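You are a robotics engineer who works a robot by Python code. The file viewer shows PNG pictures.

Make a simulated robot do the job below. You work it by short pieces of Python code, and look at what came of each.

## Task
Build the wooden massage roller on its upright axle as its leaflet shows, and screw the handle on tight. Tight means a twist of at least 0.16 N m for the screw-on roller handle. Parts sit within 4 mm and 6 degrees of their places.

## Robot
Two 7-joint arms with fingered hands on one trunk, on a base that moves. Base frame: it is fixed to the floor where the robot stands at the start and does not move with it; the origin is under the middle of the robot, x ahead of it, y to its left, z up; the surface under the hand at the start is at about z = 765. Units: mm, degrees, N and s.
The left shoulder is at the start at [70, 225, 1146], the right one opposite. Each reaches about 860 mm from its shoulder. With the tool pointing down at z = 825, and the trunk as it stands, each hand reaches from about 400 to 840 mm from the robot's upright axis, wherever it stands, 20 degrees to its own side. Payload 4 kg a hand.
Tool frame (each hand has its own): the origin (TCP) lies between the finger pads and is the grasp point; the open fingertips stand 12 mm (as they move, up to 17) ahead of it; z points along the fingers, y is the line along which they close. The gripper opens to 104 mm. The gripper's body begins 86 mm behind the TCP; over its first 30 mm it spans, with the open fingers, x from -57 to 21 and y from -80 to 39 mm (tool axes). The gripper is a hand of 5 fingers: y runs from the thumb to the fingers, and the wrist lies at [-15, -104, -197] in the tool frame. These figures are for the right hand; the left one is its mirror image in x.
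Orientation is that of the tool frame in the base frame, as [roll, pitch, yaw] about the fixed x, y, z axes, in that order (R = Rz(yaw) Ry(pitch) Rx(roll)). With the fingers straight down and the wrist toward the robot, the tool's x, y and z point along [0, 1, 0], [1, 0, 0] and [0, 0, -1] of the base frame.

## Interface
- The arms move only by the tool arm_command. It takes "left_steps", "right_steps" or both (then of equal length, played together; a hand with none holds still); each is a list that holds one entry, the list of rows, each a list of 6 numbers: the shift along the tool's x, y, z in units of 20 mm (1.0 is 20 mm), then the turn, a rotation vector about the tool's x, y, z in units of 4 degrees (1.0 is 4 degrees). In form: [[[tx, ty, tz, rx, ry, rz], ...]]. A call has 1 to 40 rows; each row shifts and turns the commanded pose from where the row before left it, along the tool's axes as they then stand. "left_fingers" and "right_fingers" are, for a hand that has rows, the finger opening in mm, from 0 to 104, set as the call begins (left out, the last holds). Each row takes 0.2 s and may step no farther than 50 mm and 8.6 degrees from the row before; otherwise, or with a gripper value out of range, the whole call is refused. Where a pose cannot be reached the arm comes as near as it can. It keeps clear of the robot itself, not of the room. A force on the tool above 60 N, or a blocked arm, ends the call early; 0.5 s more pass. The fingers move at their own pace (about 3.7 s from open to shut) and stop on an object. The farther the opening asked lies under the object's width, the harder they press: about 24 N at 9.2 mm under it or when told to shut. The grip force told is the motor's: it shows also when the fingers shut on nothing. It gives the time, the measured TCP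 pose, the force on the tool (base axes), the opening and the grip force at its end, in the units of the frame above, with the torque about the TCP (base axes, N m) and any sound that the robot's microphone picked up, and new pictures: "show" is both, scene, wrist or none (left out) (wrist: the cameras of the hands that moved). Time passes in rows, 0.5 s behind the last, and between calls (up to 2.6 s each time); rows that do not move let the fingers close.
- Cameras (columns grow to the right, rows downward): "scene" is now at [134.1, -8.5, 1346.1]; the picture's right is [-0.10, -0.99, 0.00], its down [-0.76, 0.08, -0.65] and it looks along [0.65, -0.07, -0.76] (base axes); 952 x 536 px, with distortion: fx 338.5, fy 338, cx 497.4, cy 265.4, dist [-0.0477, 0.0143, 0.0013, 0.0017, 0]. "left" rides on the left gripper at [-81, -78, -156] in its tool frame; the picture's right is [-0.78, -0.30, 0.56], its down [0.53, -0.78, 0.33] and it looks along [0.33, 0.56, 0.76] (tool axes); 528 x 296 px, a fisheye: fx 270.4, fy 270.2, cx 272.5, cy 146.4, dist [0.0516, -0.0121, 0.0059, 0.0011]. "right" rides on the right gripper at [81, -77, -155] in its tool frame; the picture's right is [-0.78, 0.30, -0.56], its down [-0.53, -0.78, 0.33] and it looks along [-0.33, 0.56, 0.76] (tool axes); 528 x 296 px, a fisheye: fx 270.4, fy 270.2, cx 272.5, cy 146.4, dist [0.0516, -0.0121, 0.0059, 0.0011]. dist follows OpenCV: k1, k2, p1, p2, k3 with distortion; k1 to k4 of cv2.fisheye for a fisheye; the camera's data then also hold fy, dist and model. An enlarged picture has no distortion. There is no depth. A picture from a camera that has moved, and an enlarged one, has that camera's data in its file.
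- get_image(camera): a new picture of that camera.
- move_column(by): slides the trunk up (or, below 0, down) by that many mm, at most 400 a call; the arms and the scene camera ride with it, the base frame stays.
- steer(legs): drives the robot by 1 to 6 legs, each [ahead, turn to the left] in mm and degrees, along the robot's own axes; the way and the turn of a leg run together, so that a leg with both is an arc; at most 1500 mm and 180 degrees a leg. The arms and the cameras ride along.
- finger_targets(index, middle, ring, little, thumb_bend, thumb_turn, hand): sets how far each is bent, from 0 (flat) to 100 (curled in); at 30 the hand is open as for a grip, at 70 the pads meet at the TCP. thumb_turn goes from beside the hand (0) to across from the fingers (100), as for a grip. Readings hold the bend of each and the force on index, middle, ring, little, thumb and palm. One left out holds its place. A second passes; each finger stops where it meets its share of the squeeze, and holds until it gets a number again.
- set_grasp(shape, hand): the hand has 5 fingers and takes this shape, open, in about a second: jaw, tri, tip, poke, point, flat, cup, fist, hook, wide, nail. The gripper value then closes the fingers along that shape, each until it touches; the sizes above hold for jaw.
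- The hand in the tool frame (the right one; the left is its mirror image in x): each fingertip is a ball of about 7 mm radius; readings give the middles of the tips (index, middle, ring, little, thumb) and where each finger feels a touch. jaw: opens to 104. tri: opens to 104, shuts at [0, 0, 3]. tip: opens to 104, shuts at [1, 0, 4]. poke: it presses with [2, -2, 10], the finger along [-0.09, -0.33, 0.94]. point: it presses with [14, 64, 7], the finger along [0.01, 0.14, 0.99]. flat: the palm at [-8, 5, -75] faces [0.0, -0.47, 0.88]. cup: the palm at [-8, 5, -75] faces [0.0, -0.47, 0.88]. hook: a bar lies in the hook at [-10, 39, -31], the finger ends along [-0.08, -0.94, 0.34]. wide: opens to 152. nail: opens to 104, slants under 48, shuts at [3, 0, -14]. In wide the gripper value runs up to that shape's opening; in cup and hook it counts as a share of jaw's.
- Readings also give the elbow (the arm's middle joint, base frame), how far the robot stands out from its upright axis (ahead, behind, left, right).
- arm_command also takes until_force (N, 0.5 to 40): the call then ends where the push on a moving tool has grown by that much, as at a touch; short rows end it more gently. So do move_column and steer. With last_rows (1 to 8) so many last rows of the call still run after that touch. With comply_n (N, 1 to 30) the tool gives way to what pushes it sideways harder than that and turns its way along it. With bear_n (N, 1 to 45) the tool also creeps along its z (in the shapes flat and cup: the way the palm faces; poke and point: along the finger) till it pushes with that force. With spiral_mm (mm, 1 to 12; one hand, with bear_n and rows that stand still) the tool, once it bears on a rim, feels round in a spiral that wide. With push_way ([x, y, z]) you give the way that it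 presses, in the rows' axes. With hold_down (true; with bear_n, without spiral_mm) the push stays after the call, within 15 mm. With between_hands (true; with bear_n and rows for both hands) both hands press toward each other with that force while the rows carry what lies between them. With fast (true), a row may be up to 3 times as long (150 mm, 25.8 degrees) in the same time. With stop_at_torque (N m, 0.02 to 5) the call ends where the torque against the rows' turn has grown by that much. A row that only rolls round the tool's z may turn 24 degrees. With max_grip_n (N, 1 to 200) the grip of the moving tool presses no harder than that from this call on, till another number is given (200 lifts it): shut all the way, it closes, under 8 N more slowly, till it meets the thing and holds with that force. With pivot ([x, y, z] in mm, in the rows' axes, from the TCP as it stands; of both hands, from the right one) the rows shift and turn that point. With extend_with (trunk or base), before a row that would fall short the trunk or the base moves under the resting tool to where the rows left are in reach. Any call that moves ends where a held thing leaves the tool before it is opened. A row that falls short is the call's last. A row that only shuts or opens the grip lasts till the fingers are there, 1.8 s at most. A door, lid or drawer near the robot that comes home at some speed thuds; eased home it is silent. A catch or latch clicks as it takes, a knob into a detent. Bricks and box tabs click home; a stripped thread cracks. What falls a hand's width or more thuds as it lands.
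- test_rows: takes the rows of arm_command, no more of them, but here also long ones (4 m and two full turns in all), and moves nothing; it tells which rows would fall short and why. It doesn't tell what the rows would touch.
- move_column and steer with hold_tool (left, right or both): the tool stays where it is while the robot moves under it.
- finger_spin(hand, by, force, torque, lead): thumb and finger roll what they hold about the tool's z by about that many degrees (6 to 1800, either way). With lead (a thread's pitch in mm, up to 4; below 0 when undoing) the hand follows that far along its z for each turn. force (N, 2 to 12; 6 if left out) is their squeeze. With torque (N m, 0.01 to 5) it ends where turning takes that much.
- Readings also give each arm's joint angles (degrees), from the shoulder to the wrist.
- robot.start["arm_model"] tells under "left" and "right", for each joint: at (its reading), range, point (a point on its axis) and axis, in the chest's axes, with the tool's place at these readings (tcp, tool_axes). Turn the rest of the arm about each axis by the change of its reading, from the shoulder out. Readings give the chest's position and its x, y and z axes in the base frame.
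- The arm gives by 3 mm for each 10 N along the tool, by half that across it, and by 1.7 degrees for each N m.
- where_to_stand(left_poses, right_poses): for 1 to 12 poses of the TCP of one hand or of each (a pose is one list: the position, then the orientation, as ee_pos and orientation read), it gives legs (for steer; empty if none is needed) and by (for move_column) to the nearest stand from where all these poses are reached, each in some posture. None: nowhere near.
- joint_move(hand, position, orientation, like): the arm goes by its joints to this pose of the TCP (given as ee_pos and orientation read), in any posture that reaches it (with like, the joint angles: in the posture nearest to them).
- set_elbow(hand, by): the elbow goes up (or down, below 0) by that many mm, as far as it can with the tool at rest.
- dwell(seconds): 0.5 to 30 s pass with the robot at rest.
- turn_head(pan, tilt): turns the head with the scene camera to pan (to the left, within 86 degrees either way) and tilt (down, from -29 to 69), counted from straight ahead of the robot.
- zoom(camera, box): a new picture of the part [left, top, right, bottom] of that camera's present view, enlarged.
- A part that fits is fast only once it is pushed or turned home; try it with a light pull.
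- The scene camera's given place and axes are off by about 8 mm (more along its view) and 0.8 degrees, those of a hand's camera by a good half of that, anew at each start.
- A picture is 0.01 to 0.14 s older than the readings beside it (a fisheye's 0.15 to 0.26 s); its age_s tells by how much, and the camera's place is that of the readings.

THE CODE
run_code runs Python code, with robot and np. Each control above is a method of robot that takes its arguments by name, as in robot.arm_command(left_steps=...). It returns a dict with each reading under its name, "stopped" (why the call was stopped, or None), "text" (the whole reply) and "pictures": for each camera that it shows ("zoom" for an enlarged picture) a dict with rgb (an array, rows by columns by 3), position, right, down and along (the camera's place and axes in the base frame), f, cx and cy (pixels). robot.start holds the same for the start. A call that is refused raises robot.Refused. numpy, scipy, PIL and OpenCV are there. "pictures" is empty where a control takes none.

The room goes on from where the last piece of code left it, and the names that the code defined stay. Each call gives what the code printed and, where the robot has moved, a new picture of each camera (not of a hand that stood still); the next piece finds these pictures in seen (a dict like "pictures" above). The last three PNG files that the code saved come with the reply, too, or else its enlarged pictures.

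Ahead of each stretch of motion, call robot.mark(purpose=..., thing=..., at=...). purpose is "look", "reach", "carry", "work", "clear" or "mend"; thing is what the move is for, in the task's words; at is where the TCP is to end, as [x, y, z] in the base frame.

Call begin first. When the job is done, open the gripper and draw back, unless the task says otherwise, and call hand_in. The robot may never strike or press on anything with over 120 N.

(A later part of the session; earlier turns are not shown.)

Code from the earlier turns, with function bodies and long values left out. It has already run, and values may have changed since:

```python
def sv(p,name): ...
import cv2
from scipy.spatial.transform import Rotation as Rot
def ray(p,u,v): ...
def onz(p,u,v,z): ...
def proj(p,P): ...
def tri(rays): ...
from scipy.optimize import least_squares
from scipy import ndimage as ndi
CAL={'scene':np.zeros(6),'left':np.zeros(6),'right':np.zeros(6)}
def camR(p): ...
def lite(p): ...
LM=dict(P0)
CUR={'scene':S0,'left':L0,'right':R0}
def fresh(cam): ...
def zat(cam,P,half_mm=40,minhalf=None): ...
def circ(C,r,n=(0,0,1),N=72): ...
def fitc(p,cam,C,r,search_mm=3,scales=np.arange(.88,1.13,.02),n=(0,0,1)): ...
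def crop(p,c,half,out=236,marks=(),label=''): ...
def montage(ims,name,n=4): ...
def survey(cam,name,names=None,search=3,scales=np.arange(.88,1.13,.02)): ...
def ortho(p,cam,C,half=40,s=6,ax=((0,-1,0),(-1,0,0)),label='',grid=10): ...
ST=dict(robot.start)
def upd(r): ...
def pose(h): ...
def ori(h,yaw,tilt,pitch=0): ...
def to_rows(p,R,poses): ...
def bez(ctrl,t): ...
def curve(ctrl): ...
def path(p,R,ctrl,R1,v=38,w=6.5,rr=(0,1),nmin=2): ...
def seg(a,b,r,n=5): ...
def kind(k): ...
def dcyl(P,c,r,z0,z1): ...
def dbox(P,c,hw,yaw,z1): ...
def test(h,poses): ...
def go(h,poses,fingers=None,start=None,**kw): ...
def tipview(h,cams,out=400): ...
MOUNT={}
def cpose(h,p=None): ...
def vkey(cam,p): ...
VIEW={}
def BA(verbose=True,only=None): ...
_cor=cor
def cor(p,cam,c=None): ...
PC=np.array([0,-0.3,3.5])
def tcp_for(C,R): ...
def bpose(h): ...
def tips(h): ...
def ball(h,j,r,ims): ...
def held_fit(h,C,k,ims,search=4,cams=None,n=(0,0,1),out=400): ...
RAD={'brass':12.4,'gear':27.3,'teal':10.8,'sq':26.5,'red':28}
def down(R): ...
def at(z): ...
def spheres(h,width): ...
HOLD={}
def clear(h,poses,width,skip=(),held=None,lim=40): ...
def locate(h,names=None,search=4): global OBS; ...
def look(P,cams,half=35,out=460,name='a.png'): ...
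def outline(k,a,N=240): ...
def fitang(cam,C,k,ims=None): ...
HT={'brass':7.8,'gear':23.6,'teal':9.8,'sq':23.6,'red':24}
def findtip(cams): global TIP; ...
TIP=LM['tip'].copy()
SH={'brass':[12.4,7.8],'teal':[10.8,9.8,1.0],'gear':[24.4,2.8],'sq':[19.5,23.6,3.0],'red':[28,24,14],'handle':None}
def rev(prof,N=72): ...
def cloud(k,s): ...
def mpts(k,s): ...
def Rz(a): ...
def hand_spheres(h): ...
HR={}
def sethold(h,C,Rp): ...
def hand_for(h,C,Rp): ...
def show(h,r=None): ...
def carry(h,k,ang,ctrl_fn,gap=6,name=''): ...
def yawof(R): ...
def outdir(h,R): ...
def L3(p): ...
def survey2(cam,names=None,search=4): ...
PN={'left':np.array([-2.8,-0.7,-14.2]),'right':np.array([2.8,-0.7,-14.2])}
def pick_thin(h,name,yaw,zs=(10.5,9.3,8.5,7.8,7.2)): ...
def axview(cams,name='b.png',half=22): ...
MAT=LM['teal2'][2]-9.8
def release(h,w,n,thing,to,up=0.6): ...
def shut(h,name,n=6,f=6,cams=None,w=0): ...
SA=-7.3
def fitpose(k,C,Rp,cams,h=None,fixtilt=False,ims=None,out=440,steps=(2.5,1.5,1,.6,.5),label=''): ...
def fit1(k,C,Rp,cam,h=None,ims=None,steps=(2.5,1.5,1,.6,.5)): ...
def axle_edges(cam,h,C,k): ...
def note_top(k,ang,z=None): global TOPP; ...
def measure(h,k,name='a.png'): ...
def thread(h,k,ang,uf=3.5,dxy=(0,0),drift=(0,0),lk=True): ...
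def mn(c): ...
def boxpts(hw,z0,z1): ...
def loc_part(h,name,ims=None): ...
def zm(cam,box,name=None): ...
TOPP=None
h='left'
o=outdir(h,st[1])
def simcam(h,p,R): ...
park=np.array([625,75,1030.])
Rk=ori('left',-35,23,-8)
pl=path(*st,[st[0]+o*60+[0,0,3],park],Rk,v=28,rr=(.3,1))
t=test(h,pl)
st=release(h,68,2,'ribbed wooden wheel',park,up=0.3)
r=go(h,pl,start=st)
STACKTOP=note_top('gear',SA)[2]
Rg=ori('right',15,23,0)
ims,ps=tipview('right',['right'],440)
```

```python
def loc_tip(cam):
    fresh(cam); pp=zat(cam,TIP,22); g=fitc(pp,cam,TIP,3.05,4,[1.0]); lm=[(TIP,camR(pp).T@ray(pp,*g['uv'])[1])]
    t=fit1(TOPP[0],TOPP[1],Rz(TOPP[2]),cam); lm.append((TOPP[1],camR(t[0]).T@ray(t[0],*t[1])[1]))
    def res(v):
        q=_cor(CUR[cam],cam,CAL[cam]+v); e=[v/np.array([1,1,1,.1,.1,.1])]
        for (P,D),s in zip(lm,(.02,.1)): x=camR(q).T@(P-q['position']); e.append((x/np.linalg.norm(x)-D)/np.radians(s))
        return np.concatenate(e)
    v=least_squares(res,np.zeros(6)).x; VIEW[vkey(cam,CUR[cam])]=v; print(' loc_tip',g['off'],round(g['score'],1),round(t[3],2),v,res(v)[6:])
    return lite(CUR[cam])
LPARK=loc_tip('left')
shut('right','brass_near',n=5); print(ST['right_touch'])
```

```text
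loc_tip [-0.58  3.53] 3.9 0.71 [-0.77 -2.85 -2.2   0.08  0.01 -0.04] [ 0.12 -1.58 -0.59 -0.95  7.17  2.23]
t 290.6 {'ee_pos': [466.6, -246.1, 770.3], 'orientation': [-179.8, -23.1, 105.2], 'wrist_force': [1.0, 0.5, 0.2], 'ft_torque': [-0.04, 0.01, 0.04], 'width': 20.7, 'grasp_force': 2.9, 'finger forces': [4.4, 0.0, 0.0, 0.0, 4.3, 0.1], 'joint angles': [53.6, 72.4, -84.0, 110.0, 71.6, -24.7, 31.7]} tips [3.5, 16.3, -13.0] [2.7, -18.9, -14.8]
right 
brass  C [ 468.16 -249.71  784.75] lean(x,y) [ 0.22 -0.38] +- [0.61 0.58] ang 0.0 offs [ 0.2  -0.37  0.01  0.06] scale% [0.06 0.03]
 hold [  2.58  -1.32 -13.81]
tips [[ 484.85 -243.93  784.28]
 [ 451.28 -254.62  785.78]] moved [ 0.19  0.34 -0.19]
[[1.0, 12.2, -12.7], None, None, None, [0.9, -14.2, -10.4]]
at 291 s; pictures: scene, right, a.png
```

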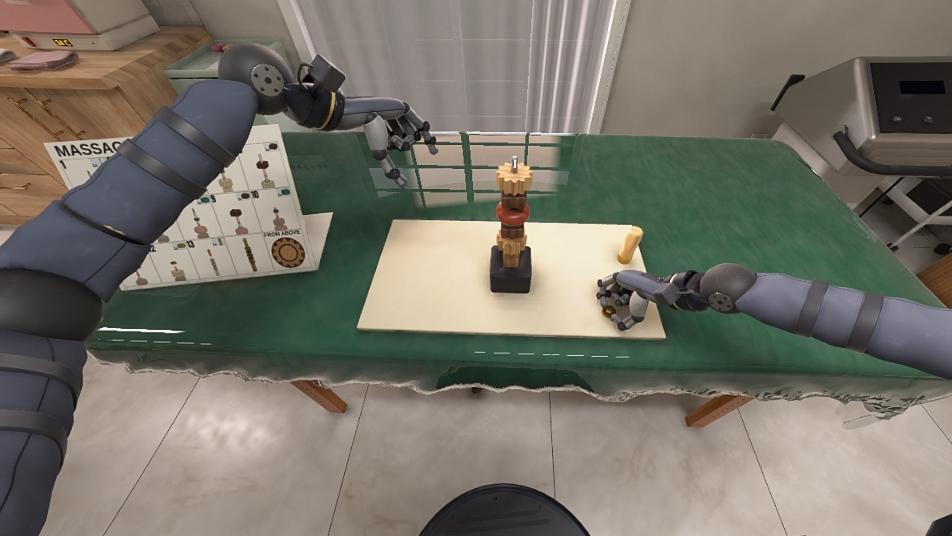

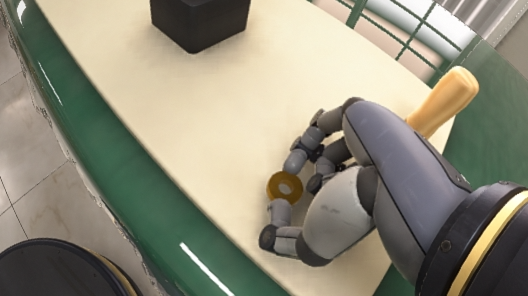

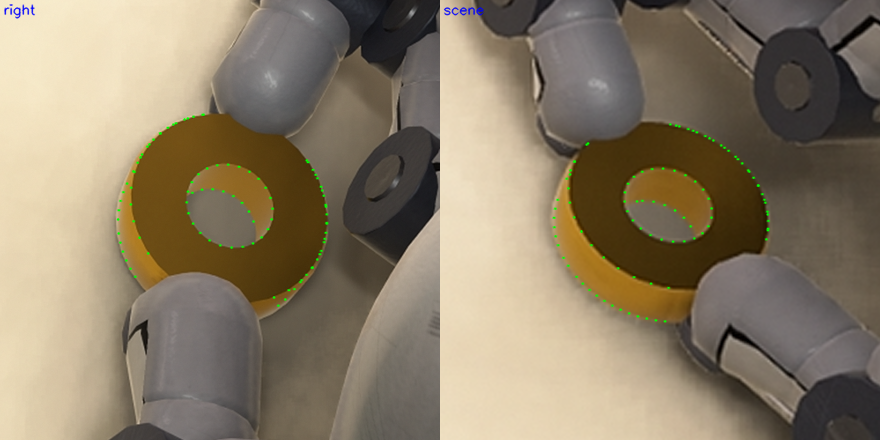

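```python
SH['brass']=[12.38,7.75]; SH['gear']=[24.37,2.82]
VIEW[vkey('left',CUR['left'])]=np.zeros(6)
h='right'; st=bpose(h); end,Rg=hand_for(h,TIP+[0,0,HT['brass']+7],Rz(7))
lift=[(st[0]+[0,0,z],st[1]) for z in(3,10,18)]; s=lift[-1][0]
pl=lift+path(s,st[1],[s+[0,5,80],end+[-35,-90,22],end+[0,0,22],end],Rg,v=32,rr=(.1,.9))
c1=clear(h,pl,22,held='brass'); t=test(h,pl); print(len(pl),c1,t); assert mn(c1)>5 and t.startswith('every')
robot.mark(purpose='carry',thing='brass washer',at=L3(hand_for(h,np.r_[TIP[:2],STACKTOP+7.9],Rz(7))[0]))
r=go(h,pl,start=st); show(h,r)
if not r['stopped']: Ch,Rh=measure(h,'brass',name='b.png')
```

```text
19 {'axle': 7, 'stack': 31} every row is in reach
t 294.8 {'ee_pos': [574.1, -71.2, 1064.9], 'orientation': [-179.9, -22.8, 111.7], 'wrist_force': [0.0, 0.3, -0.4], 'ft_torque': [0.03, -0.01, 0.01], 'width': 20.7, 'grasp_force': 2.9, 'finger forces': [4.0, 0.0, 0.0, 0.0, 3.7, 0.0], 'joint angles': [88.1, 40.9, -69.9, 97.6, 85.4, -66.7, 42.7]} tips [3.5, 16.3, -13.0] [1.4, -19.6, -15.6]
right 
brass  C [ 575.17  -75.69 1078.15] lean(x,y) [-2.03 -0.39] +- [0.64 0.6 ] ang 6.3 offs [-0.19 -0.35  0.06  0.02] scale% [2.83 1.47]
 hold [  2.59  -1.67 -14.21]
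  stack top good 0.46
  v [0.04 0.71 1.79 0.   0.01 0.  ] res [-0.1  1.1 -0.4  0.2 -0.6  0.1] good 0.51 0.46
 top-TIP [-0.02 -2.22 15.23] bottom-TIP [ 0.25 -2.17  7.44] hand-ee [ 0.89 -0.93 -0.12]
at 295 s; pictures: scene, right, b.png
```

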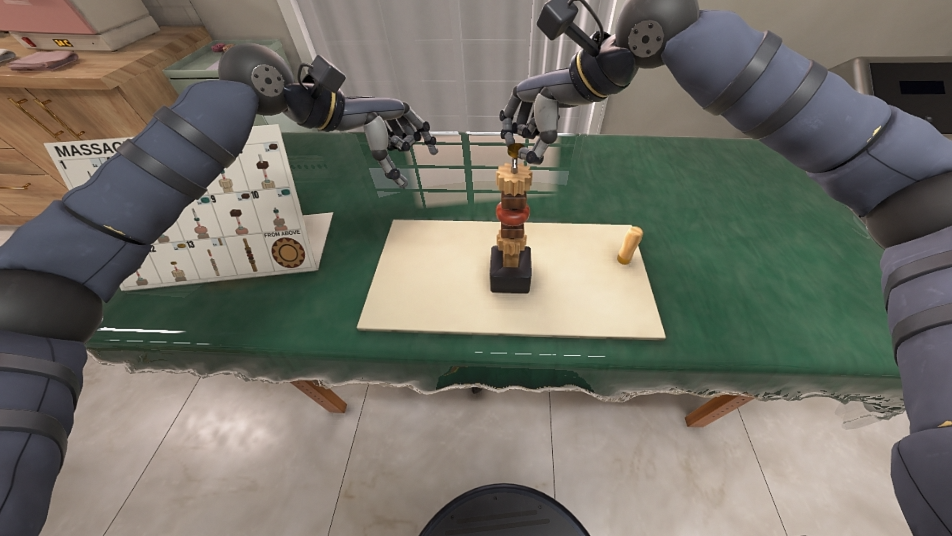

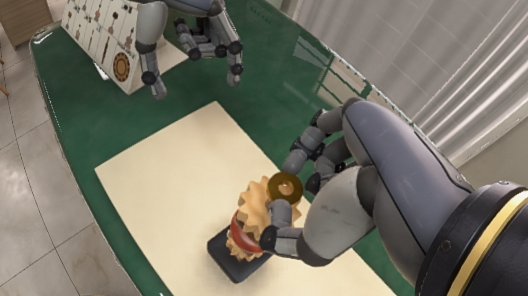

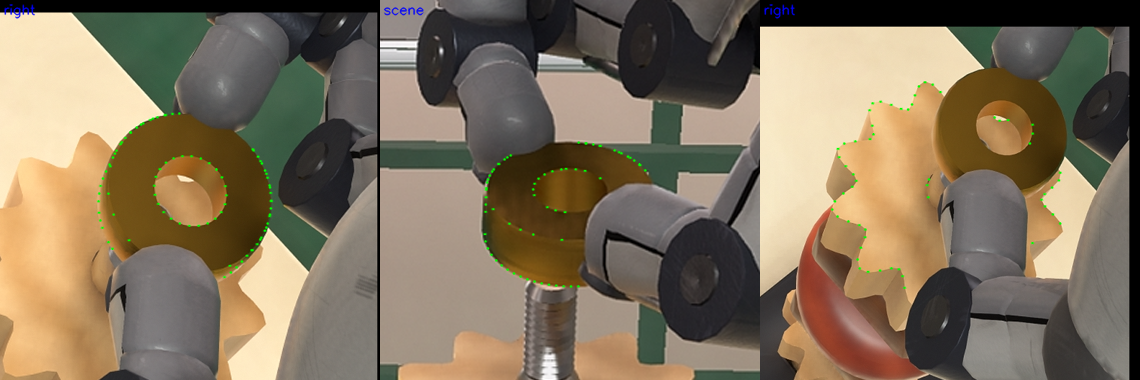

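```python
r,c=thread('right','brass',None,uf=2.5,dxy=(0.2,-0.4))
```

```text
{'axle': 2, 'stack': -5} every row is in reach
STOPPED: stopped in row 15 (right hand): the force on the tool changed by as much as was asked; the commanded pose now lies on the row's line, as far along as the tool got
t 298.4 {'ee_pos': [572.7, -68.6, 1033.2], 'orientation': [-178.0, -23.1, 111.4], 'wrist_force': [-0.7, -0.5, 1.3], 'ft_torque': [0.01, 0.02, -0.01], 'width': 20.7, 'grasp_force': 3.7, 'finger forces': [3.9, 0.1, 0.0, 0.1, 4.0, 0.0], 'joint angles': [86.3, 41.1, -72.6, 97.3, 85.4, -64.3, 42.0]} tips [3.2, 17.1, -13.6] [1.4, -19.6, -15.6]
right 
part top [ 573.77  -74.03 1048.54] seat 1046.3503792624763 rows 15
at 299 s; pictures: scene, right, a.png
```

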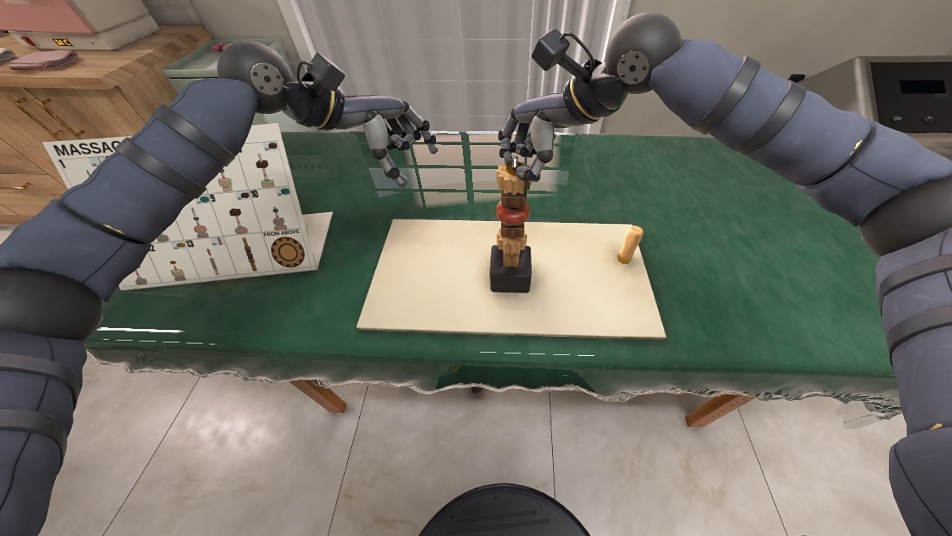

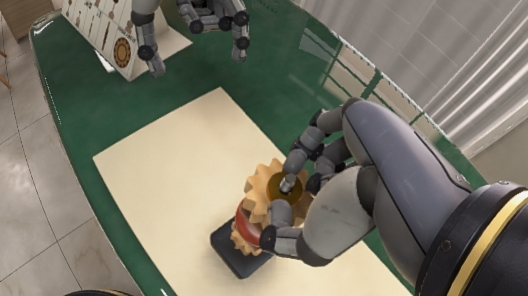

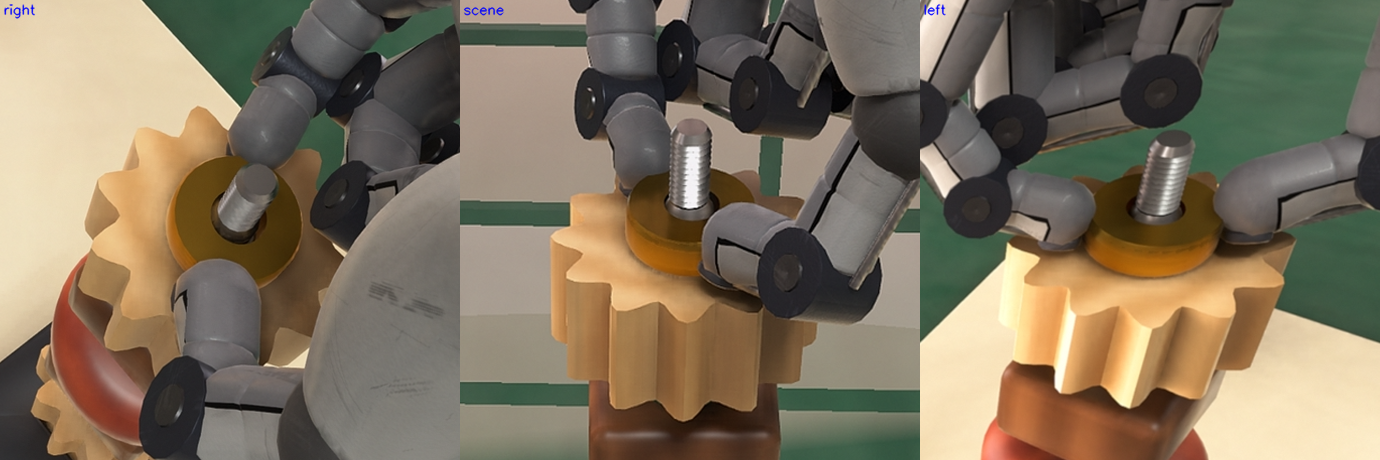

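```python
def elev(cam,C,half=55,s=6,label=''):
    pp=zat(cam,C,half*1.15); q=cor(pp,cam); sd=np.cross(np.array(C)-q['position'],[0,0,1]); sd/=np.linalg.norm(sd)
    return ortho(pp,cam,C,half,s,ax=(sd,(0,0,-1)),label=label or cam),sd,pp
fresh('scene')
PROF=np.array([(14.5,0),(14.5,17),(13.6,30),(15.3,48),(16.3,62),(15.8,74),(14.3,85),(11.5,89)])
def hmarks(q,B,Rp=Rot.identity()): return [proj(q,B+Rp.apply(rev(PROF,24)))]
HB=np.array([595,-325,MAT]); print(MAT)
pp=zat('scene',HB+[0,0,45],60); q=cor(pp,'scene'); c=proj(q,HB+[0,0,45])[0]; hw=np.linalg.norm(proj(q,circ(HB+[0,0,45],55,HB+[0,0,45]-q['position'],12))-c,axis=1).mean()
montage([crop(pp,c,hw,640,marks=hmarks(q,HB)),crop(pp,c,hw,640)],'a.png')
for z in(1135,):
  for yaw in(110,90,75,60,30,0,-15,-30):
    Rg=ori('right',yaw,0,0); print(z,yaw,test('right',[(np.r_[TIP[:2],z],ori('right',20,0,0)),(np.r_[TIP[:2],z],Rg)]))
print(test('right',[(HB+[0,0,72],ori('right',30,0,0))]))
```

```text
776.5114909944399
1135 110 every row is in reach
1135 90 every row is in reach
1135 75 every row is in reach
1135 60 every row is in reach
1135 30 every row is in reach
1135 0 every row is in reach
1135 -15 every row is in reach
1135 -30 every row is in reach
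every row is in reach
at 299 s; pictures: scene, a.png
```

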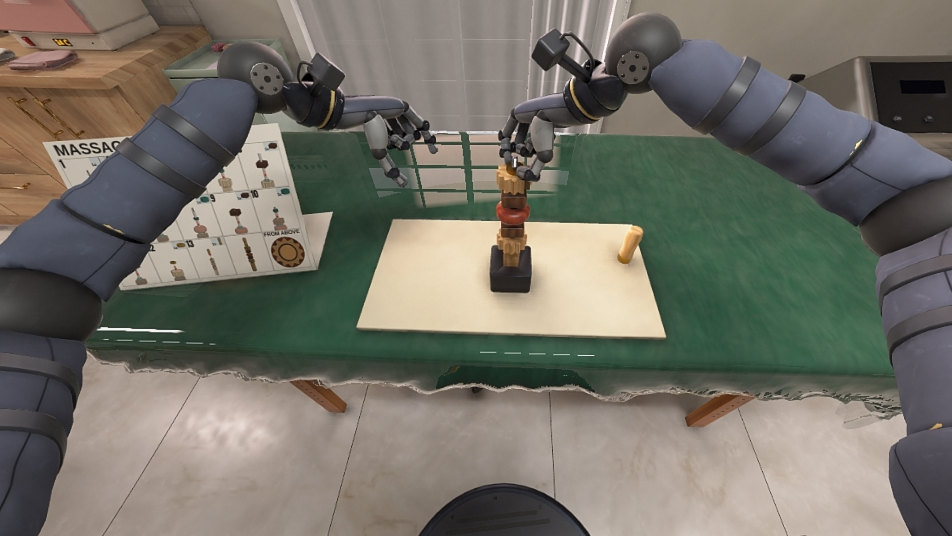

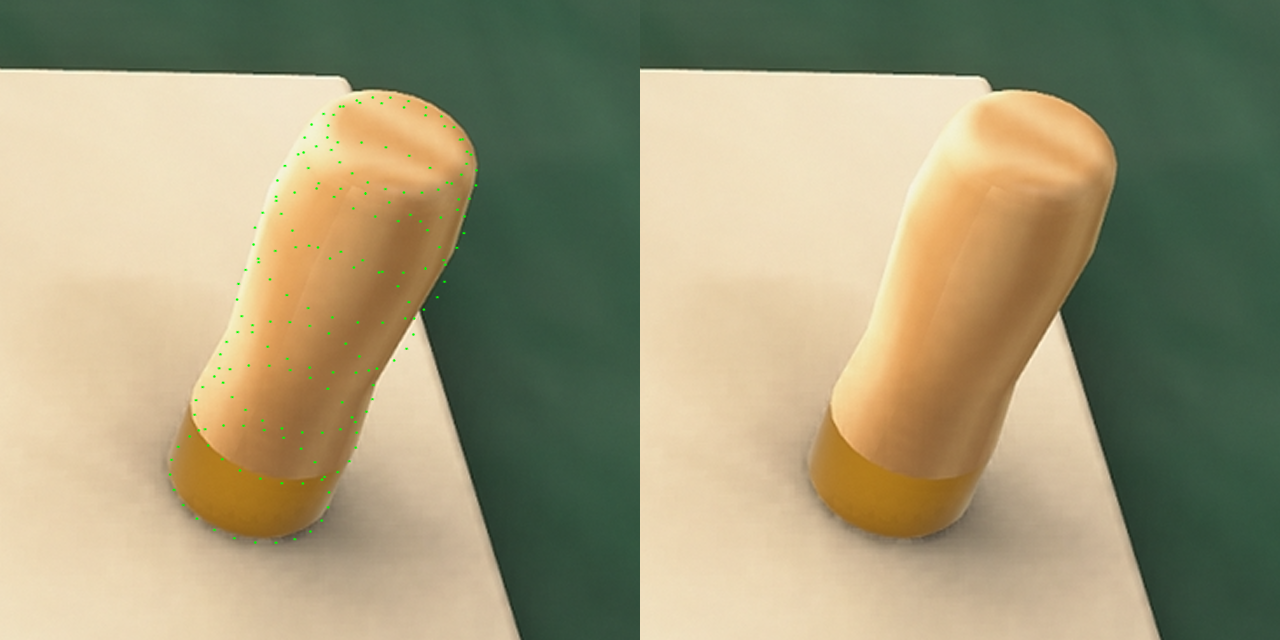

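```python
h='right'; STACKTOP=1038.4; MAT=777.2; HB=np.array([595.2,-324.3,MAT]); st=bpose(h); o=outdir(h,st[1])
Rg=ori(h,50,0,-0.6); g=HB+[0,0,70]-Rg.apply(PC); hov=g+[0,0,42]
s2=(st[0]+[0,0,1.2],st[1]); pl=path(*s2,[s2[0]+o*30+[0,0,22],hov+[0,30,130],hov],Rg,v=32,rr=(.15,.85))
c1=clear(h,pl[3:],70); t=test(h,pl); print(len(pl),clear(h,pl[:4],40),c1,t); assert mn(c1)>10 and t.startswith('every')
st=release(h,37,2,'brass washer',st[0]+o*40+[0,0,15],up=1.2)
robot.mark(purpose='reach',thing='screw-on roller handle',at=L3(g))
r=go(h,pl,96,start=st); show(h,r)
r=upd(robot.set_grasp(shape='tip',hand=h))
fresh('scene'); findtip(['scene']); WTOP=note_top('brass',0,1046.3)[2]
fresh('left'); fresh('right'); ims=[]
pp=zat('left',TIP,22); g_=fitc(pp,'left',TIP,3.05,2.5,[1.0]); print(g_['off'],g_['score']); ims.append(crop(pp,g_['uv'],22*g_['pxmm'],440,marks=[g_['pts'][::4],proj(cor(pp,'left'),circ(TOPP[1],12.5,N=30))]))
pp=zat('right',HB+[0,0,55],60); q=cor(pp,'right'); ims.append(crop(pp,(264,264),230,440,marks=hmarks(q,HB))); ims.append(crop(pp,(264,264),230,440)); montage(ims,'a.png'); print(bpose(h)[0],hov)
```

```text
14 {'axle': 14, 'stack': 5} {'handle': 34} every row is in reach
t 299.5 {'ee_pos': [572.9, -69.9, 1035.1], 'orientation': [-178.0, -23.1, 111.4], 'wrist_force': [0.5, -0.3, -0.5], 'ft_torque': [0.02, 0.0, 0.03], 'width': 30.6, 'grasp_force': 0.0, 'finger forces': [0.0, 0.1, 0.0, 0.1, 0.0, 0.0], 'joint angles': [86.4, 41.1, -72.5, 97.5, 85.4, -64.4, 42.1]} tips [2.5, 22.5, -14.2] [1.8, -25.3, -14.2]
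t 302.6 {'ee_pos': [595.6, -323.1, 890.3], 'orientation': [179.6, -0.2, 140.0], 'wrist_force': [0.5, 0.7, 0.9], 'ft_torque': [-0.03, 0.01, 0.0], 'width': 96.0, 'grasp_force': 0.0, 'finger forces': [0.0, 0.1, 0.0, 0.1, 0.0, 0.1], 'joint angles': [68.8, 60.0, -68.4, 82.1, 100.0, -59.8, -35.3]} tips [-0.3, 54.6, 3.3] [-0.7, -56.6, 4.1]
 tip scene [0.3  0.13] 7.6
 tip [[ 574.35  -73.65 1063.66]]
 top brass [ 574.34  -73.69 1045.89] good 0.64
[1.07 0.25] 4.31201440379187
[ 595.72 -323.41  891.39] [ 595.37 -324.1   892.7 ]
at 304 s; pictures: scene, right, a.png
```

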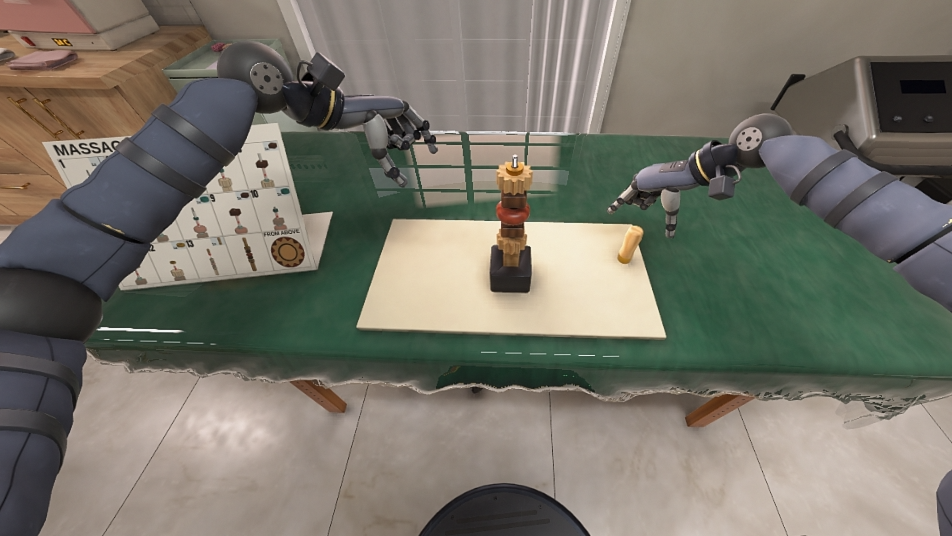

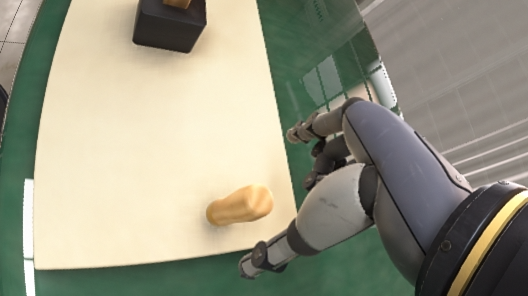

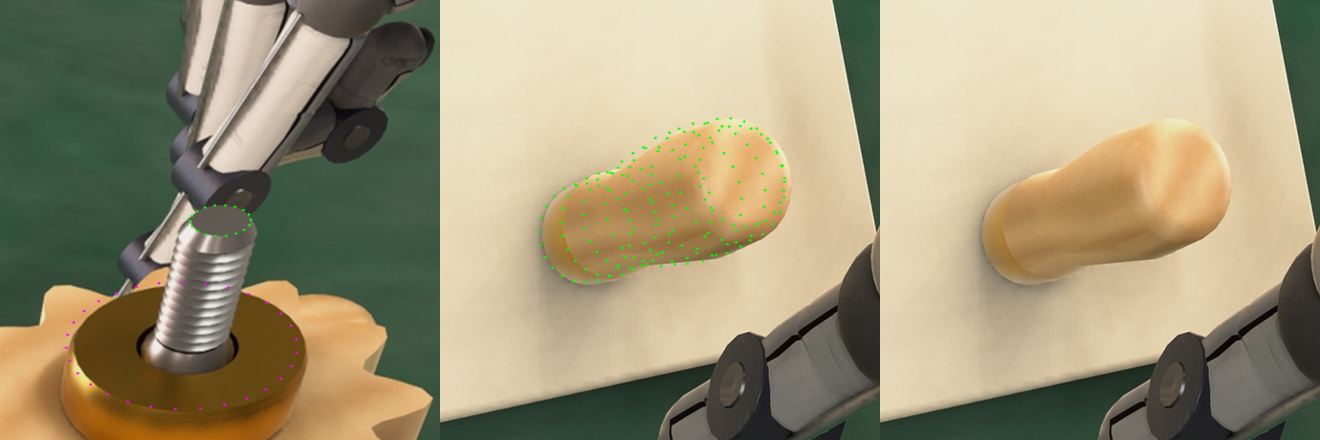

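```python
LTIP=(lite(pp),None)
pp=zat('left',TIP,22); g_=fitc(pp,'left',TIP,3.05,2.5,[1.0]); o_,d_=ray(_cor(pp,'left',CAL['left']),*g_['uv']); e=(TIP-o_)-d_*((TIP-o_)@d_); LV=np.r_[camR(pp).T@e,0,0,0]; print(LV); LPARK=lite(CUR['left']); VIEW[vkey('left',CUR['left'])]=LV
HB2=HB+0.7*np.array([np.sin(np.radians(50)),-np.cos(np.radians(50)),0]); g=HB2+[0,0,70]-Rg.apply(PC)
st=bpose(h); pl=path(*st,[g+[0,0,20],g],Rg,v=7); t=test(h,pl); print(len(pl),t); assert t.startswith('every')
r=go(h,pl,45,start=st); show(h,r)
fresh('right');fresh('scene'); print(tips(h),tips(h).mean(0)-HB)
ims=[]
for cam in('right','scene'):
    P=HB+[0,0,55]; pp=zat(cam,P,60); q=cor(pp,cam); c=proj(q,P)[0]; hw=np.linalg.norm(proj(q,circ(P,55,P-q['position'],12))-c,axis=1).mean()
    ims.append(crop(pp,c,hw,560,marks=[proj(q,HB+rev(PROF[[0,4,6]],24))]+[proj(q,circ(t_,7,t_-q['position'],24)) for t_ in tips(h)]))
montage(ims,'a.png')
```

```text
[-0.96 -0.45  0.45  0.    0.    0.  ]
9 every row is in reach
t 305.7 {'ee_pos': [595.3, -325.4, 850.9], 'orientation': [179.6, -0.2, 140.0], 'wrist_force': [0.2, 1.0, -0.3], 'ft_torque': [-0.02, -0.03, 0.0], 'width': 44.2, 'grasp_force': 0.2, 'finger forces': [0.0, 0.0, 0.1, 0.0, 0.0, 0.0], 'joint angles': [64.4, 59.1, -68.6, 80.3, 99.8, -55.9, -38.3]} tips [0.6, 29.9, 4.3] [0.1, -30.8, 2.9]
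[[ 615.54 -303.46  846.57]
 [ 576.8  -350.21  847.47]] [ 0.97 -2.53 69.82]
at 306 s; pictures: scene, right, a.png
```

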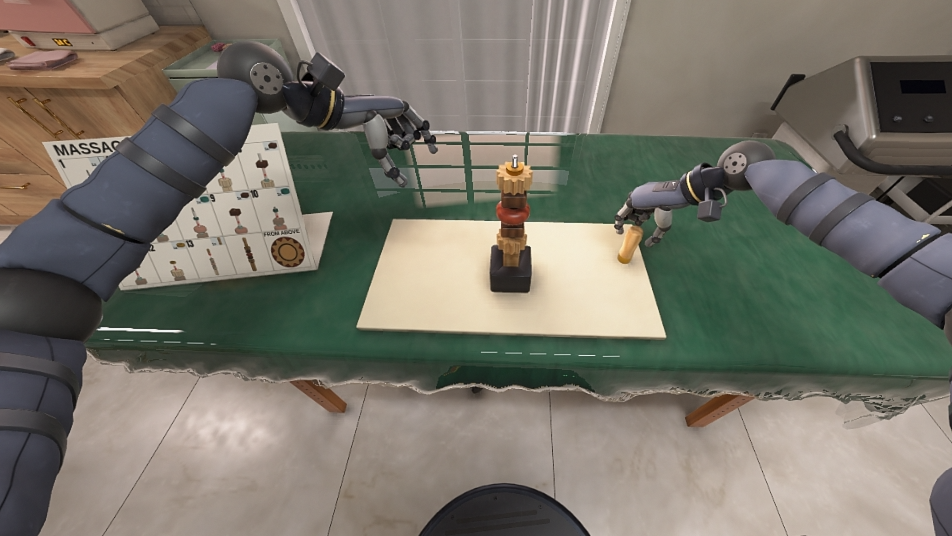

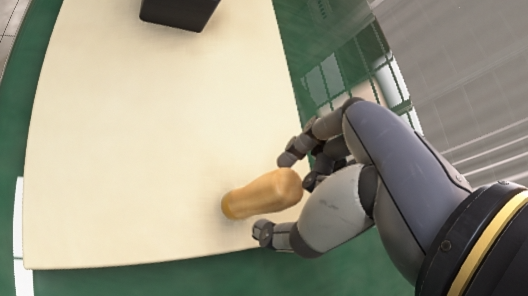

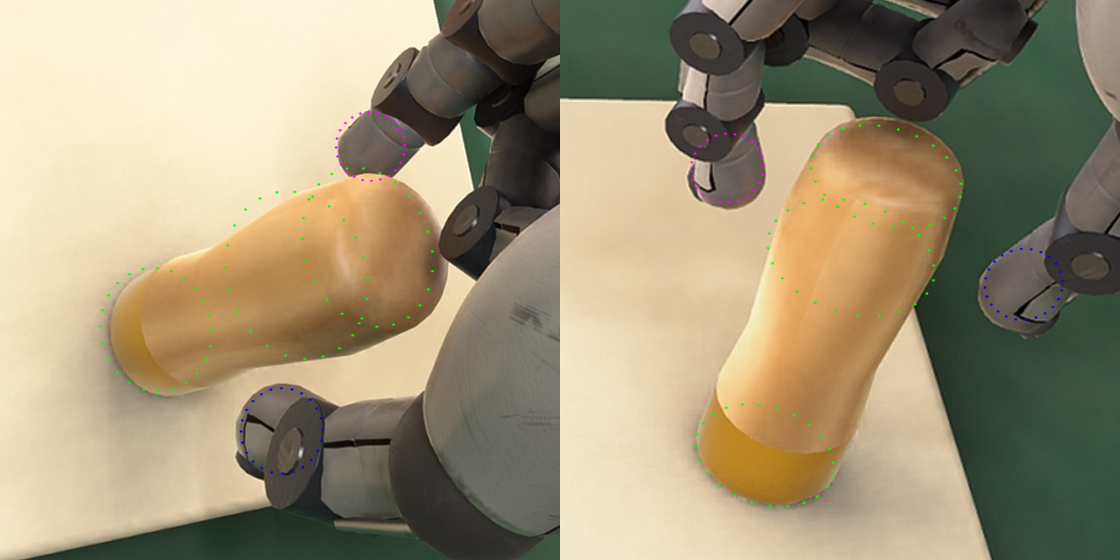

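```python
r=upd(robot.arm_command(right_steps=[[[0]*6]*4],right_fingers=24,max_grip_n=8)); show(h,r); print(ST['right_touch'])
fresh('right');fresh('scene'); print(tips(h),tips(h).mean(0)-HB)
ims=[]
for cam in('right','scene'):
    P=HB+[0,0,55]; pp=zat(cam,P,60); q=cor(pp,cam); c=proj(q,P)[0]; hw=np.linalg.norm(proj(q,circ(P,55,P-q['position'],12))-c,axis=1).mean()
    ims.append(crop(pp,c,hw,560,marks=[proj(q,HB+rev(PROF[[0,4,6]],24))]+[proj(q,circ(t_,7,t_-q['position'],24)) for t_ in tips(h)]))
montage(ims,'a.png')
```

```text
t 307.4 {'ee_pos': [595.3, -325.5, 851.1], 'orientation': [179.8, -0.2, 139.8], 'wrist_force': [0.3, -0.5, 0.0], 'ft_torque': [-0.05, -0.01, -0.02], 'width': 28.1, 'grasp_force': 8.2, 'finger forces': [6.4, 0.1, 0.0, 0.1, 6.7, 0.1], 'joint angles': [64.4, 59.1, -68.6, 80.3, 99.7, -56.0, -38.2]} tips [0.2, 21.2, 4.4] [-0.6, -20.9, 3.3]
[[0.4, 17.3, 3.9], None, None, None, [0.4, -15.0, 3.5]]
[[ 610.27 -310.49  846.53]
 [ 583.74 -343.2   847.31]] [ 1.8  -2.55 69.72]
at 307 s; pictures: scene, right, a.png
```

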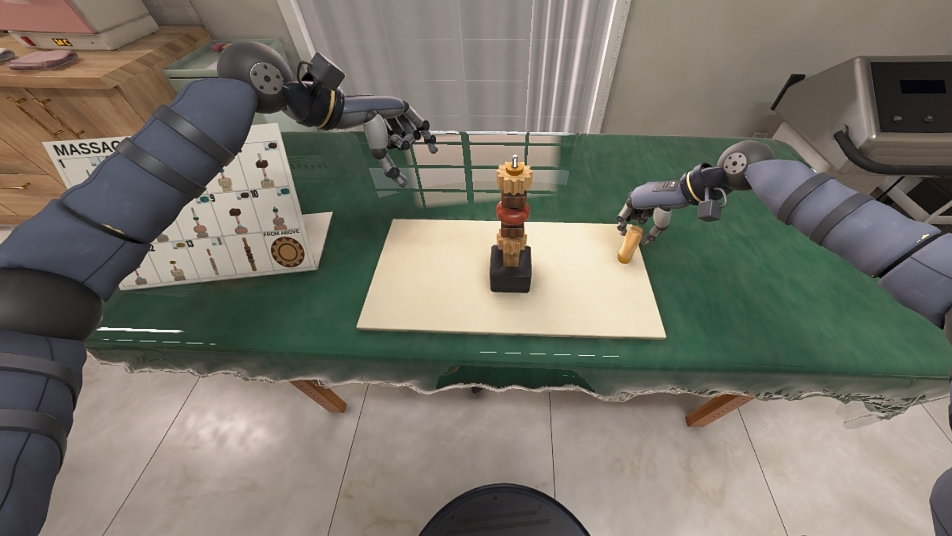

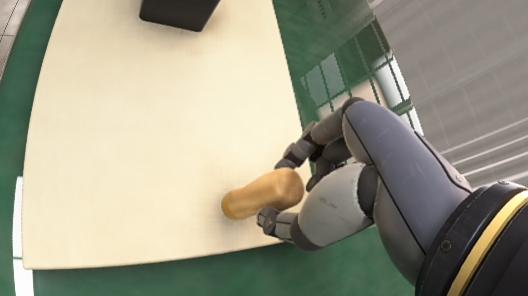

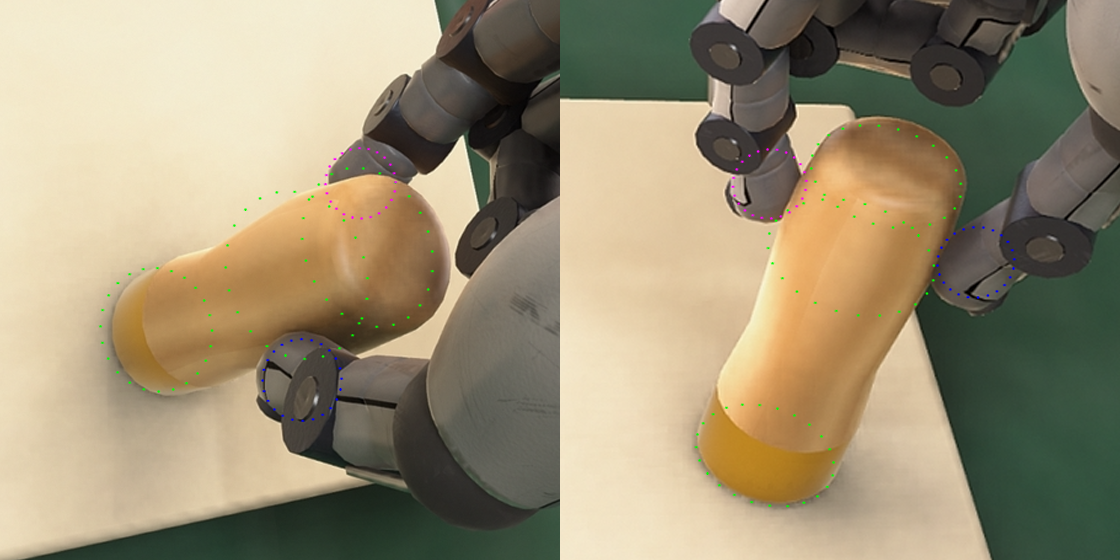

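```python
HANDLE_ON_MAT=False; HT['handle']=90; RAD['handle']=16
st=bpose(h); c=st[0]+st[1].apply([-0.2,0.4,3.7]); sethold(h,np.r_[c[:2],MAT+90.4],Rz(0))
end,Rg=hand_for(h,TIP+[0,0,90+9],Rz(50))
pl=path(*st,[st[0]+[0,0,90],end+[10,-110,22],end+[0,0,20],end],Rg,v=32,rr=(.12,.9))
c1=clear(h,pl,30,held='handle'); t=test(h,pl); print(len(pl),c1,t); assert mn(c1)>7 and t.startswith('every')
robot.mark(purpose='carry',thing='screw-on roller handle',at=L3(end-[0,0,13]))
r=go(h,pl,start=st); show(h,r); print(ST['chest position'],ST['left_ee_pos'])
for cam in('scene','left','right'): fresh(cam)
print(CUR['left']['position']-LPARK['position']); VIEW[vkey('left',CUR['left'])]=LV
def hview(name='a.png',half=40,dz=20,out=560,B=None,Rp=None):
    ims=[]; p,R=bpose(h)
    if B is None: Rp=R*HR[h]; B=p+R.apply(HOLD[h])+Rp.apply([0,0,-90])
    for cam in('scene','left','right'):
        P=TIP+[0,0,dz]; pp=zat(cam,P,half*1.15); q=cor(pp,cam); c=proj(q,P)[0]; hw=np.linalg.norm(proj(q,circ(P,half,P-q['position'],12))-c,axis=1).mean()
        ims.append(crop(pp,c,hw,out,marks=[proj(q,B+Rp.apply(rev([(14.2,0),(14.2,17)],30))),proj(q,np.vstack([circ(TIP,3.05,N=12),circ(TOPP[1],12.5,N=30)]))],label=cam))
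    montage(ims,name); return B
print(hview(out=500)-TIP)
```

```text
hold [ -0.12   0.56 -16.83]
17 {'axle': 9, 'stack': 34} every row is in reach
t 311.3 {'ee_pos': [570.4, -71.5, 1144.8], 'orientation': [179.5, -0.1, -170.2], 'wrist_force': [-0.6, -0.5, -2.0], 'ft_torque': [-0.02, -0.01, 0.01], 'width': 27.8, 'grasp_force': 8.2, 'finger forces': [6.5, 0.1, 0.1, 0.0, 6.2, 0.1], 'joint angles': [97.9, 21.4, -63.4, 61.0, 114.1, -97.4, -50.0]} tips [0.2, 21.2, 4.4] [-0.6, -20.9, 3.3]
[-1.0, 0.4, 1141.8] [624.6, 76.2, 1029.9]
[ 0.1  0.  -0.1]
[-3.95  2.66  8.42]
at 311 s; pictures: scene, right, a.png
```

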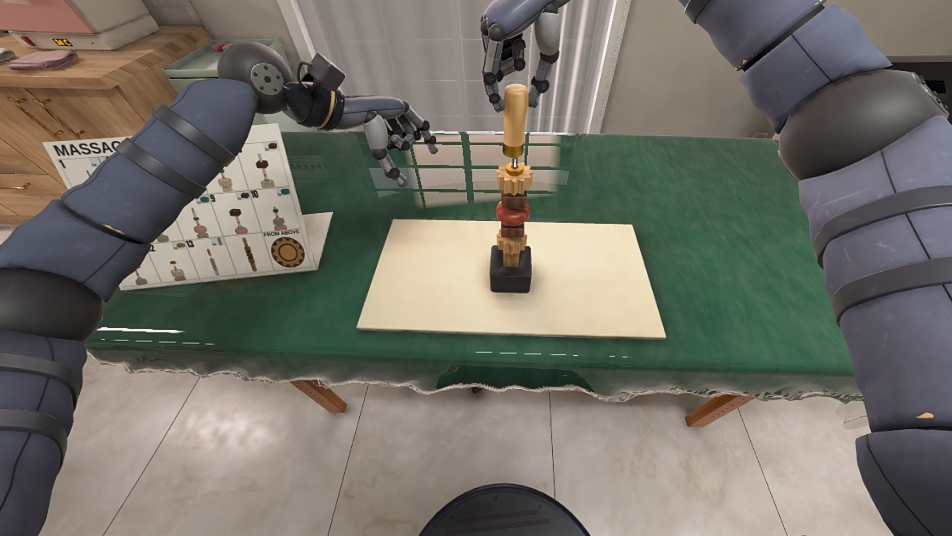

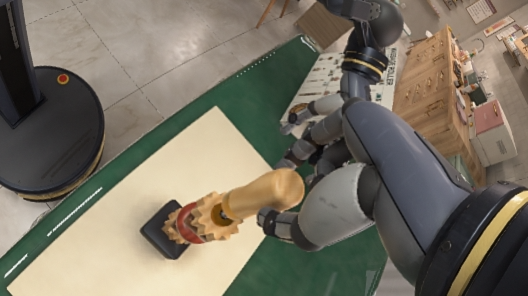

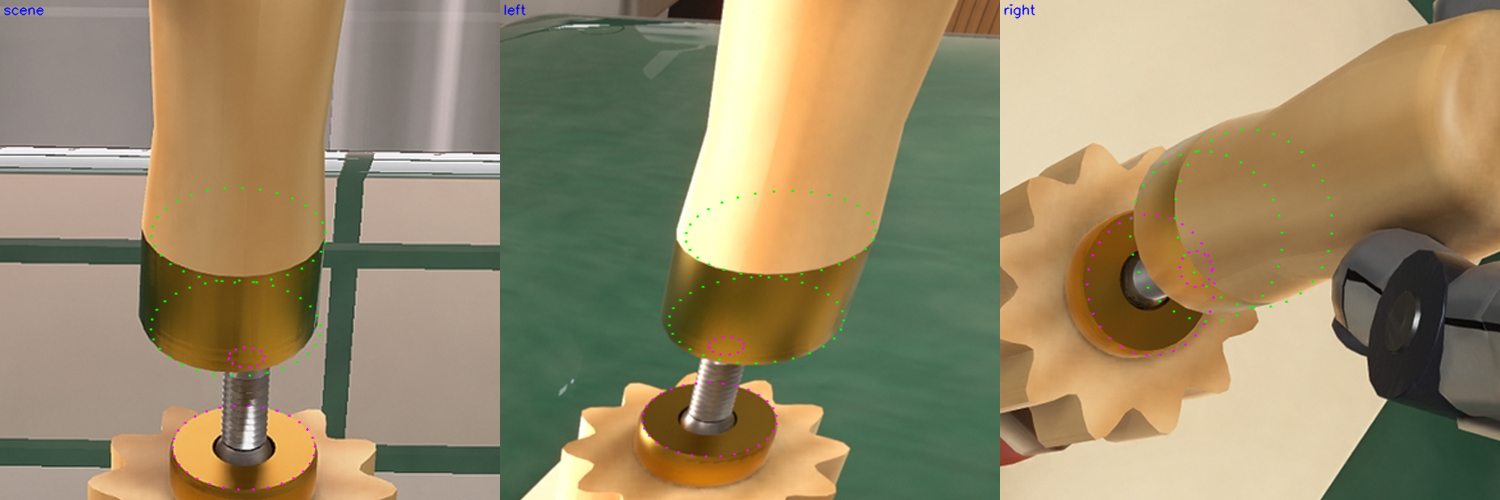

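```python
def haxis(B,name='a.png'):
    rows=[];ims=[]
    for cam,zs in(('scene',list(np.arange(3,60,2.))+[80,82,84]),('left',np.arange(3,60,2.))):
        pp=zat(cam,B+[0,0,42 if cam=='scene' else 18],55); q=cor(pp,cam); sd=np.cross(B-q['position'],[0,0,1]); sd/=np.linalg.norm(sd)
        img=ndi.gaussian_filter(pp['rgb'].astype(np.float32),(.8,.8,0)); ts=np.arange(-22,22,.05); mk=[];cs=[]
        for z in zs:
            uv=proj(q,B+[0,0,z]+ts[:,None]*sd).astype(np.float32)
            if uv[:,1].min()<2: continue
            v=cv2.remap(img,uv[None,:,0],uv[None,:,1],cv2.INTER_CUBIC)[0]; gr=np.linalg.norm(ndi.gaussian_filter1d(v,4,axis=0,order=1),axis=1)
            a=np.where((ts<-10)&(ts>-19.5),gr,0).argmax(); b=np.where((ts>10)&(ts<19.5),gr,0).argmax()
            cs.append((z,(ts[a]+ts[b])/2,(ts[b]-ts[a])/2)); mk+=[uv[a],uv[b]]
            rows.append((sd[0],sd[1],sd[0]*z,sd[1]*z,cs[-1][1]))
        print(cam,np.round(np.array(cs)[::3].T,1).tolist())
        c=np.mean(mk,0); ims.append(crop(pp,c,np.abs(np.array(mk)-c).max()*1.5,500,marks=[np.array(mk)],label=cam))
    A=np.array(rows); x=least_squares(lambda x:A[:,:4]@x-A[:,4],np.zeros(4),loss='cauchy',f_scale=.2).x; montage(ims,name)
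    Bn=B+[x[0],x[1],0]; n=np.array([x[2],x[3],1.]); n/=np.linalg.norm(n); print('bottom-TIP',Bn-TIP,'lean',np.degrees(n[:2]))
    return Bn,Rot.from_rotvec(np.cross([0,0,1],n))
B,Rl=haxis(TIP+[-3.2,3.6,8.8]); B,Rl=haxis(B); hview('b.png',half=28,dz=10,out=440,B=B,Rp=Rl)
```

```text
scene [[3.0, 9.0, 15.0, 21.0, 27.0, 33.0, 39.0, 45.0, 51.0, 57.0, 82.0], [0.6, -0.2, 0.2, 0.9, 1.5, 0.9, 0.9, 0.8, 1.0, 1.1, 2.2], [15.8, 14.9, 14.3, 15.5, 15.3, 14.1, 14.1, 14.3, 14.7, 15.1, 14.6]]
left [[3.0, 9.0, 15.0, 21.0, 27.0, 33.0, 39.0, 45.0, 51.0, 57.0], [0.2, 0.3, 0.3, 0.2, 0.3, 0.3, 0.4, 0.5, 0.5, 0.6], [14.8, 15.0, 14.6, 14.8, 14.3, 13.8, 13.9, 14.3, 14.8, 15.2]]
bottom-TIP [-3.26  3.1   8.8 ] lean [-0.26 -0.56]
scene [[3.0, 9.0, 15.0, 21.0, 27.0, 33.0, 39.0, 45.0, 51.0, 57.0, 82.0], [0.1, -0.7, -0.3, 0.4, 1.0, 0.4, 0.4, 0.4, 0.5, 0.6, 1.7], [15.8, 14.8, 14.3, 15.5, 15.3, 14.1, 14.1, 14.3, 14.7, 15.2, 14.6]]
left [[3.0, 9.0, 15.0, 21.0, 27.0, 33.0, 39.0, 45.0, 51.0, 57.0], [0.1, 2.1, 0.1, 0.1, 0.1, 0.2, 0.3, 0.3, 0.4, 0.4], [14.8, 13.0, 14.8, 14.9, 14.3, 13.8, 14.0, 14.4, 14.8, 15.2]]
bottom-TIP [-3.25  3.07  8.8 ] lean [-0.26 -0.53]
at 311 s; pictures: a.png, b.png
```

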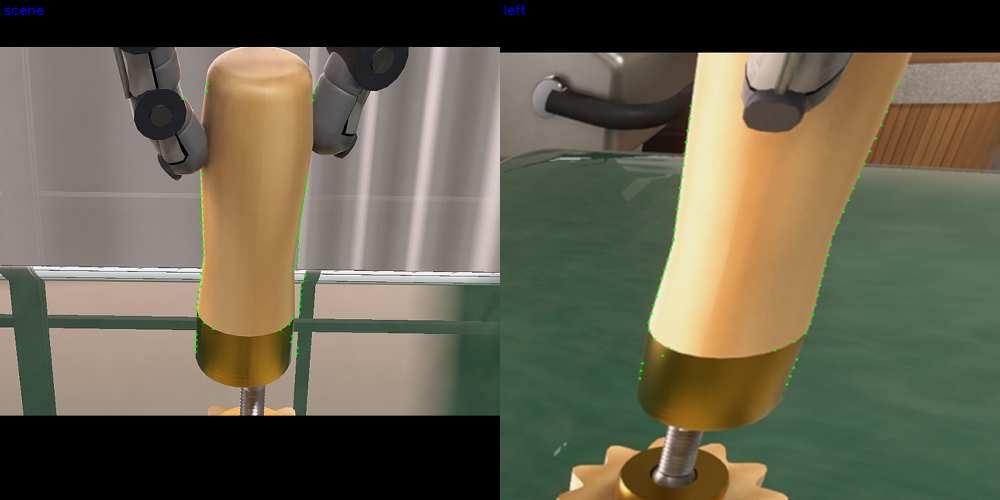

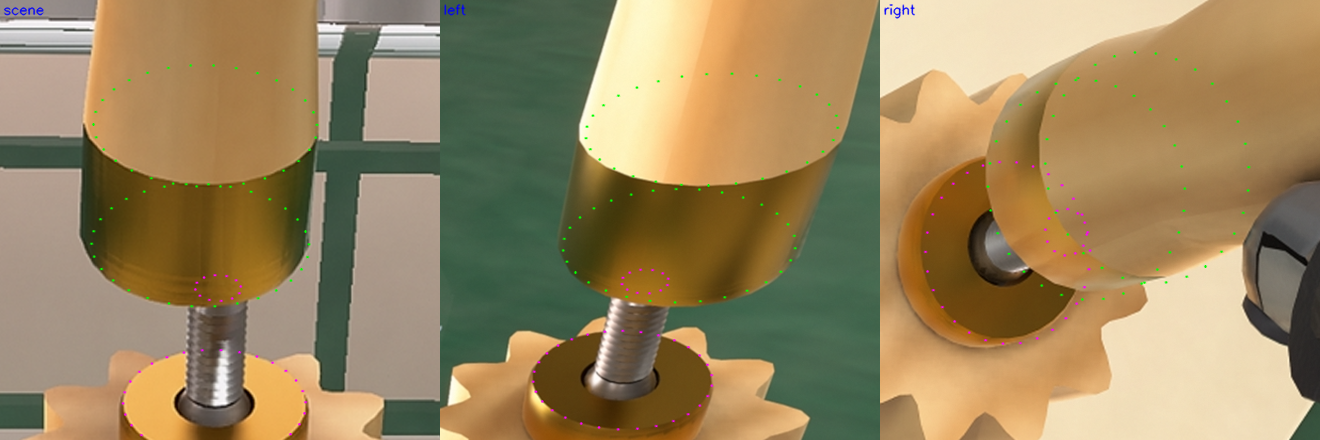

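```python
def haxis(B,name='a.png'):
    rows=[];ims=[]
    for cam,zs in(('scene',list(np.arange(19,62,2.))+[76,78,80,82,84,86]),('left',np.arange(19,62,2.))):
        pp=zat(cam,B+[0,0,42 if cam=='scene' else 18],55); q=cor(pp,cam); sd=np.cross(B-q['position'],[0,0,1]); sd/=np.linalg.norm(sd)
        im=pp['rgb'].astype(np.float32); img=ndi.gaussian_filter(im[...,0]-im[...,2],.8); ts=np.arange(-22,22,.05); mk=[];cs=[]
        for z in zs:
            uv=proj(q,B+[0,0,z]+ts[:,None]*sd).astype(np.float32)
            if uv[:,1].min()<2: continue
            v=cv2.remap(img,uv[None,:,0],uv[None,:,1],cv2.INTER_CUBIC)[0]; gr=ndi.gaussian_filter1d(v,4,order=1)
            a=np.where((ts<-10)&(ts>-19.5),gr,0).argmax(); b=np.where((ts>10)&(ts<19.5),-gr,0).argmax()
            cs.append((z,(ts[a]+ts[b])/2,(ts[b]-ts[a])/2)); mk+=[uv[a],uv[b]]
            rows.append((sd[0],sd[1],sd[0]*z,sd[1]*z,cs[-1][1]))
        print(cam,np.round(np.array(cs)[::3].T,1).tolist())
        c=np.mean(mk,0); ims.append(crop(pp,c,np.abs(np.array(mk)-c).max()*1.6,440,marks=[np.array(mk)],label=cam))
    A=np.array(rows); x=least_squares(lambda x:A[:,:4]@x-A[:,4],np.zeros(4),loss='cauchy',f_scale=.2).x; montage(ims,name)
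    Bn=B+[x[0],x[1],0]; n=np.array([x[2],x[3],1.]); n/=np.linalg.norm(n); print('bottom-TIP',Bn-TIP,'lean',np.degrees(n[:2]))
    return Bn,Rot.from_rotvec(np.cross([0,0,1],n))
B,Rl=haxis(B+[0,0.3,0.4])
```

```text
scene [[19.0, 25.0, 31.0, 37.0, 43.0, 49.0, 55.0, 61.0, 80.0, 86.0], [0.7, 1.0, 0.2, 0.4, 0.6, 0.8, 0.9, 1.3, 1.5, 1.6], [15.5, 15.2, 13.7, 13.7, 14.1, 14.5, 15.0, 15.2, 14.8, 14.2]]
left [[19.0, 25.0, 31.0, 37.0, 43.0, 49.0, 55.0, 61.0], [0.6, 0.5, 0.5, 0.4, 0.4, 0.4, 0.6, 0.6], [14.5, 14.2, 13.7, 13.7, 14.1, 14.5, 14.9, 15.3]]
bottom-TIP [-3.71  3.91  9.2 ] lean [ 0.07 -1.42]
at 311 s; pictures: a.png
```

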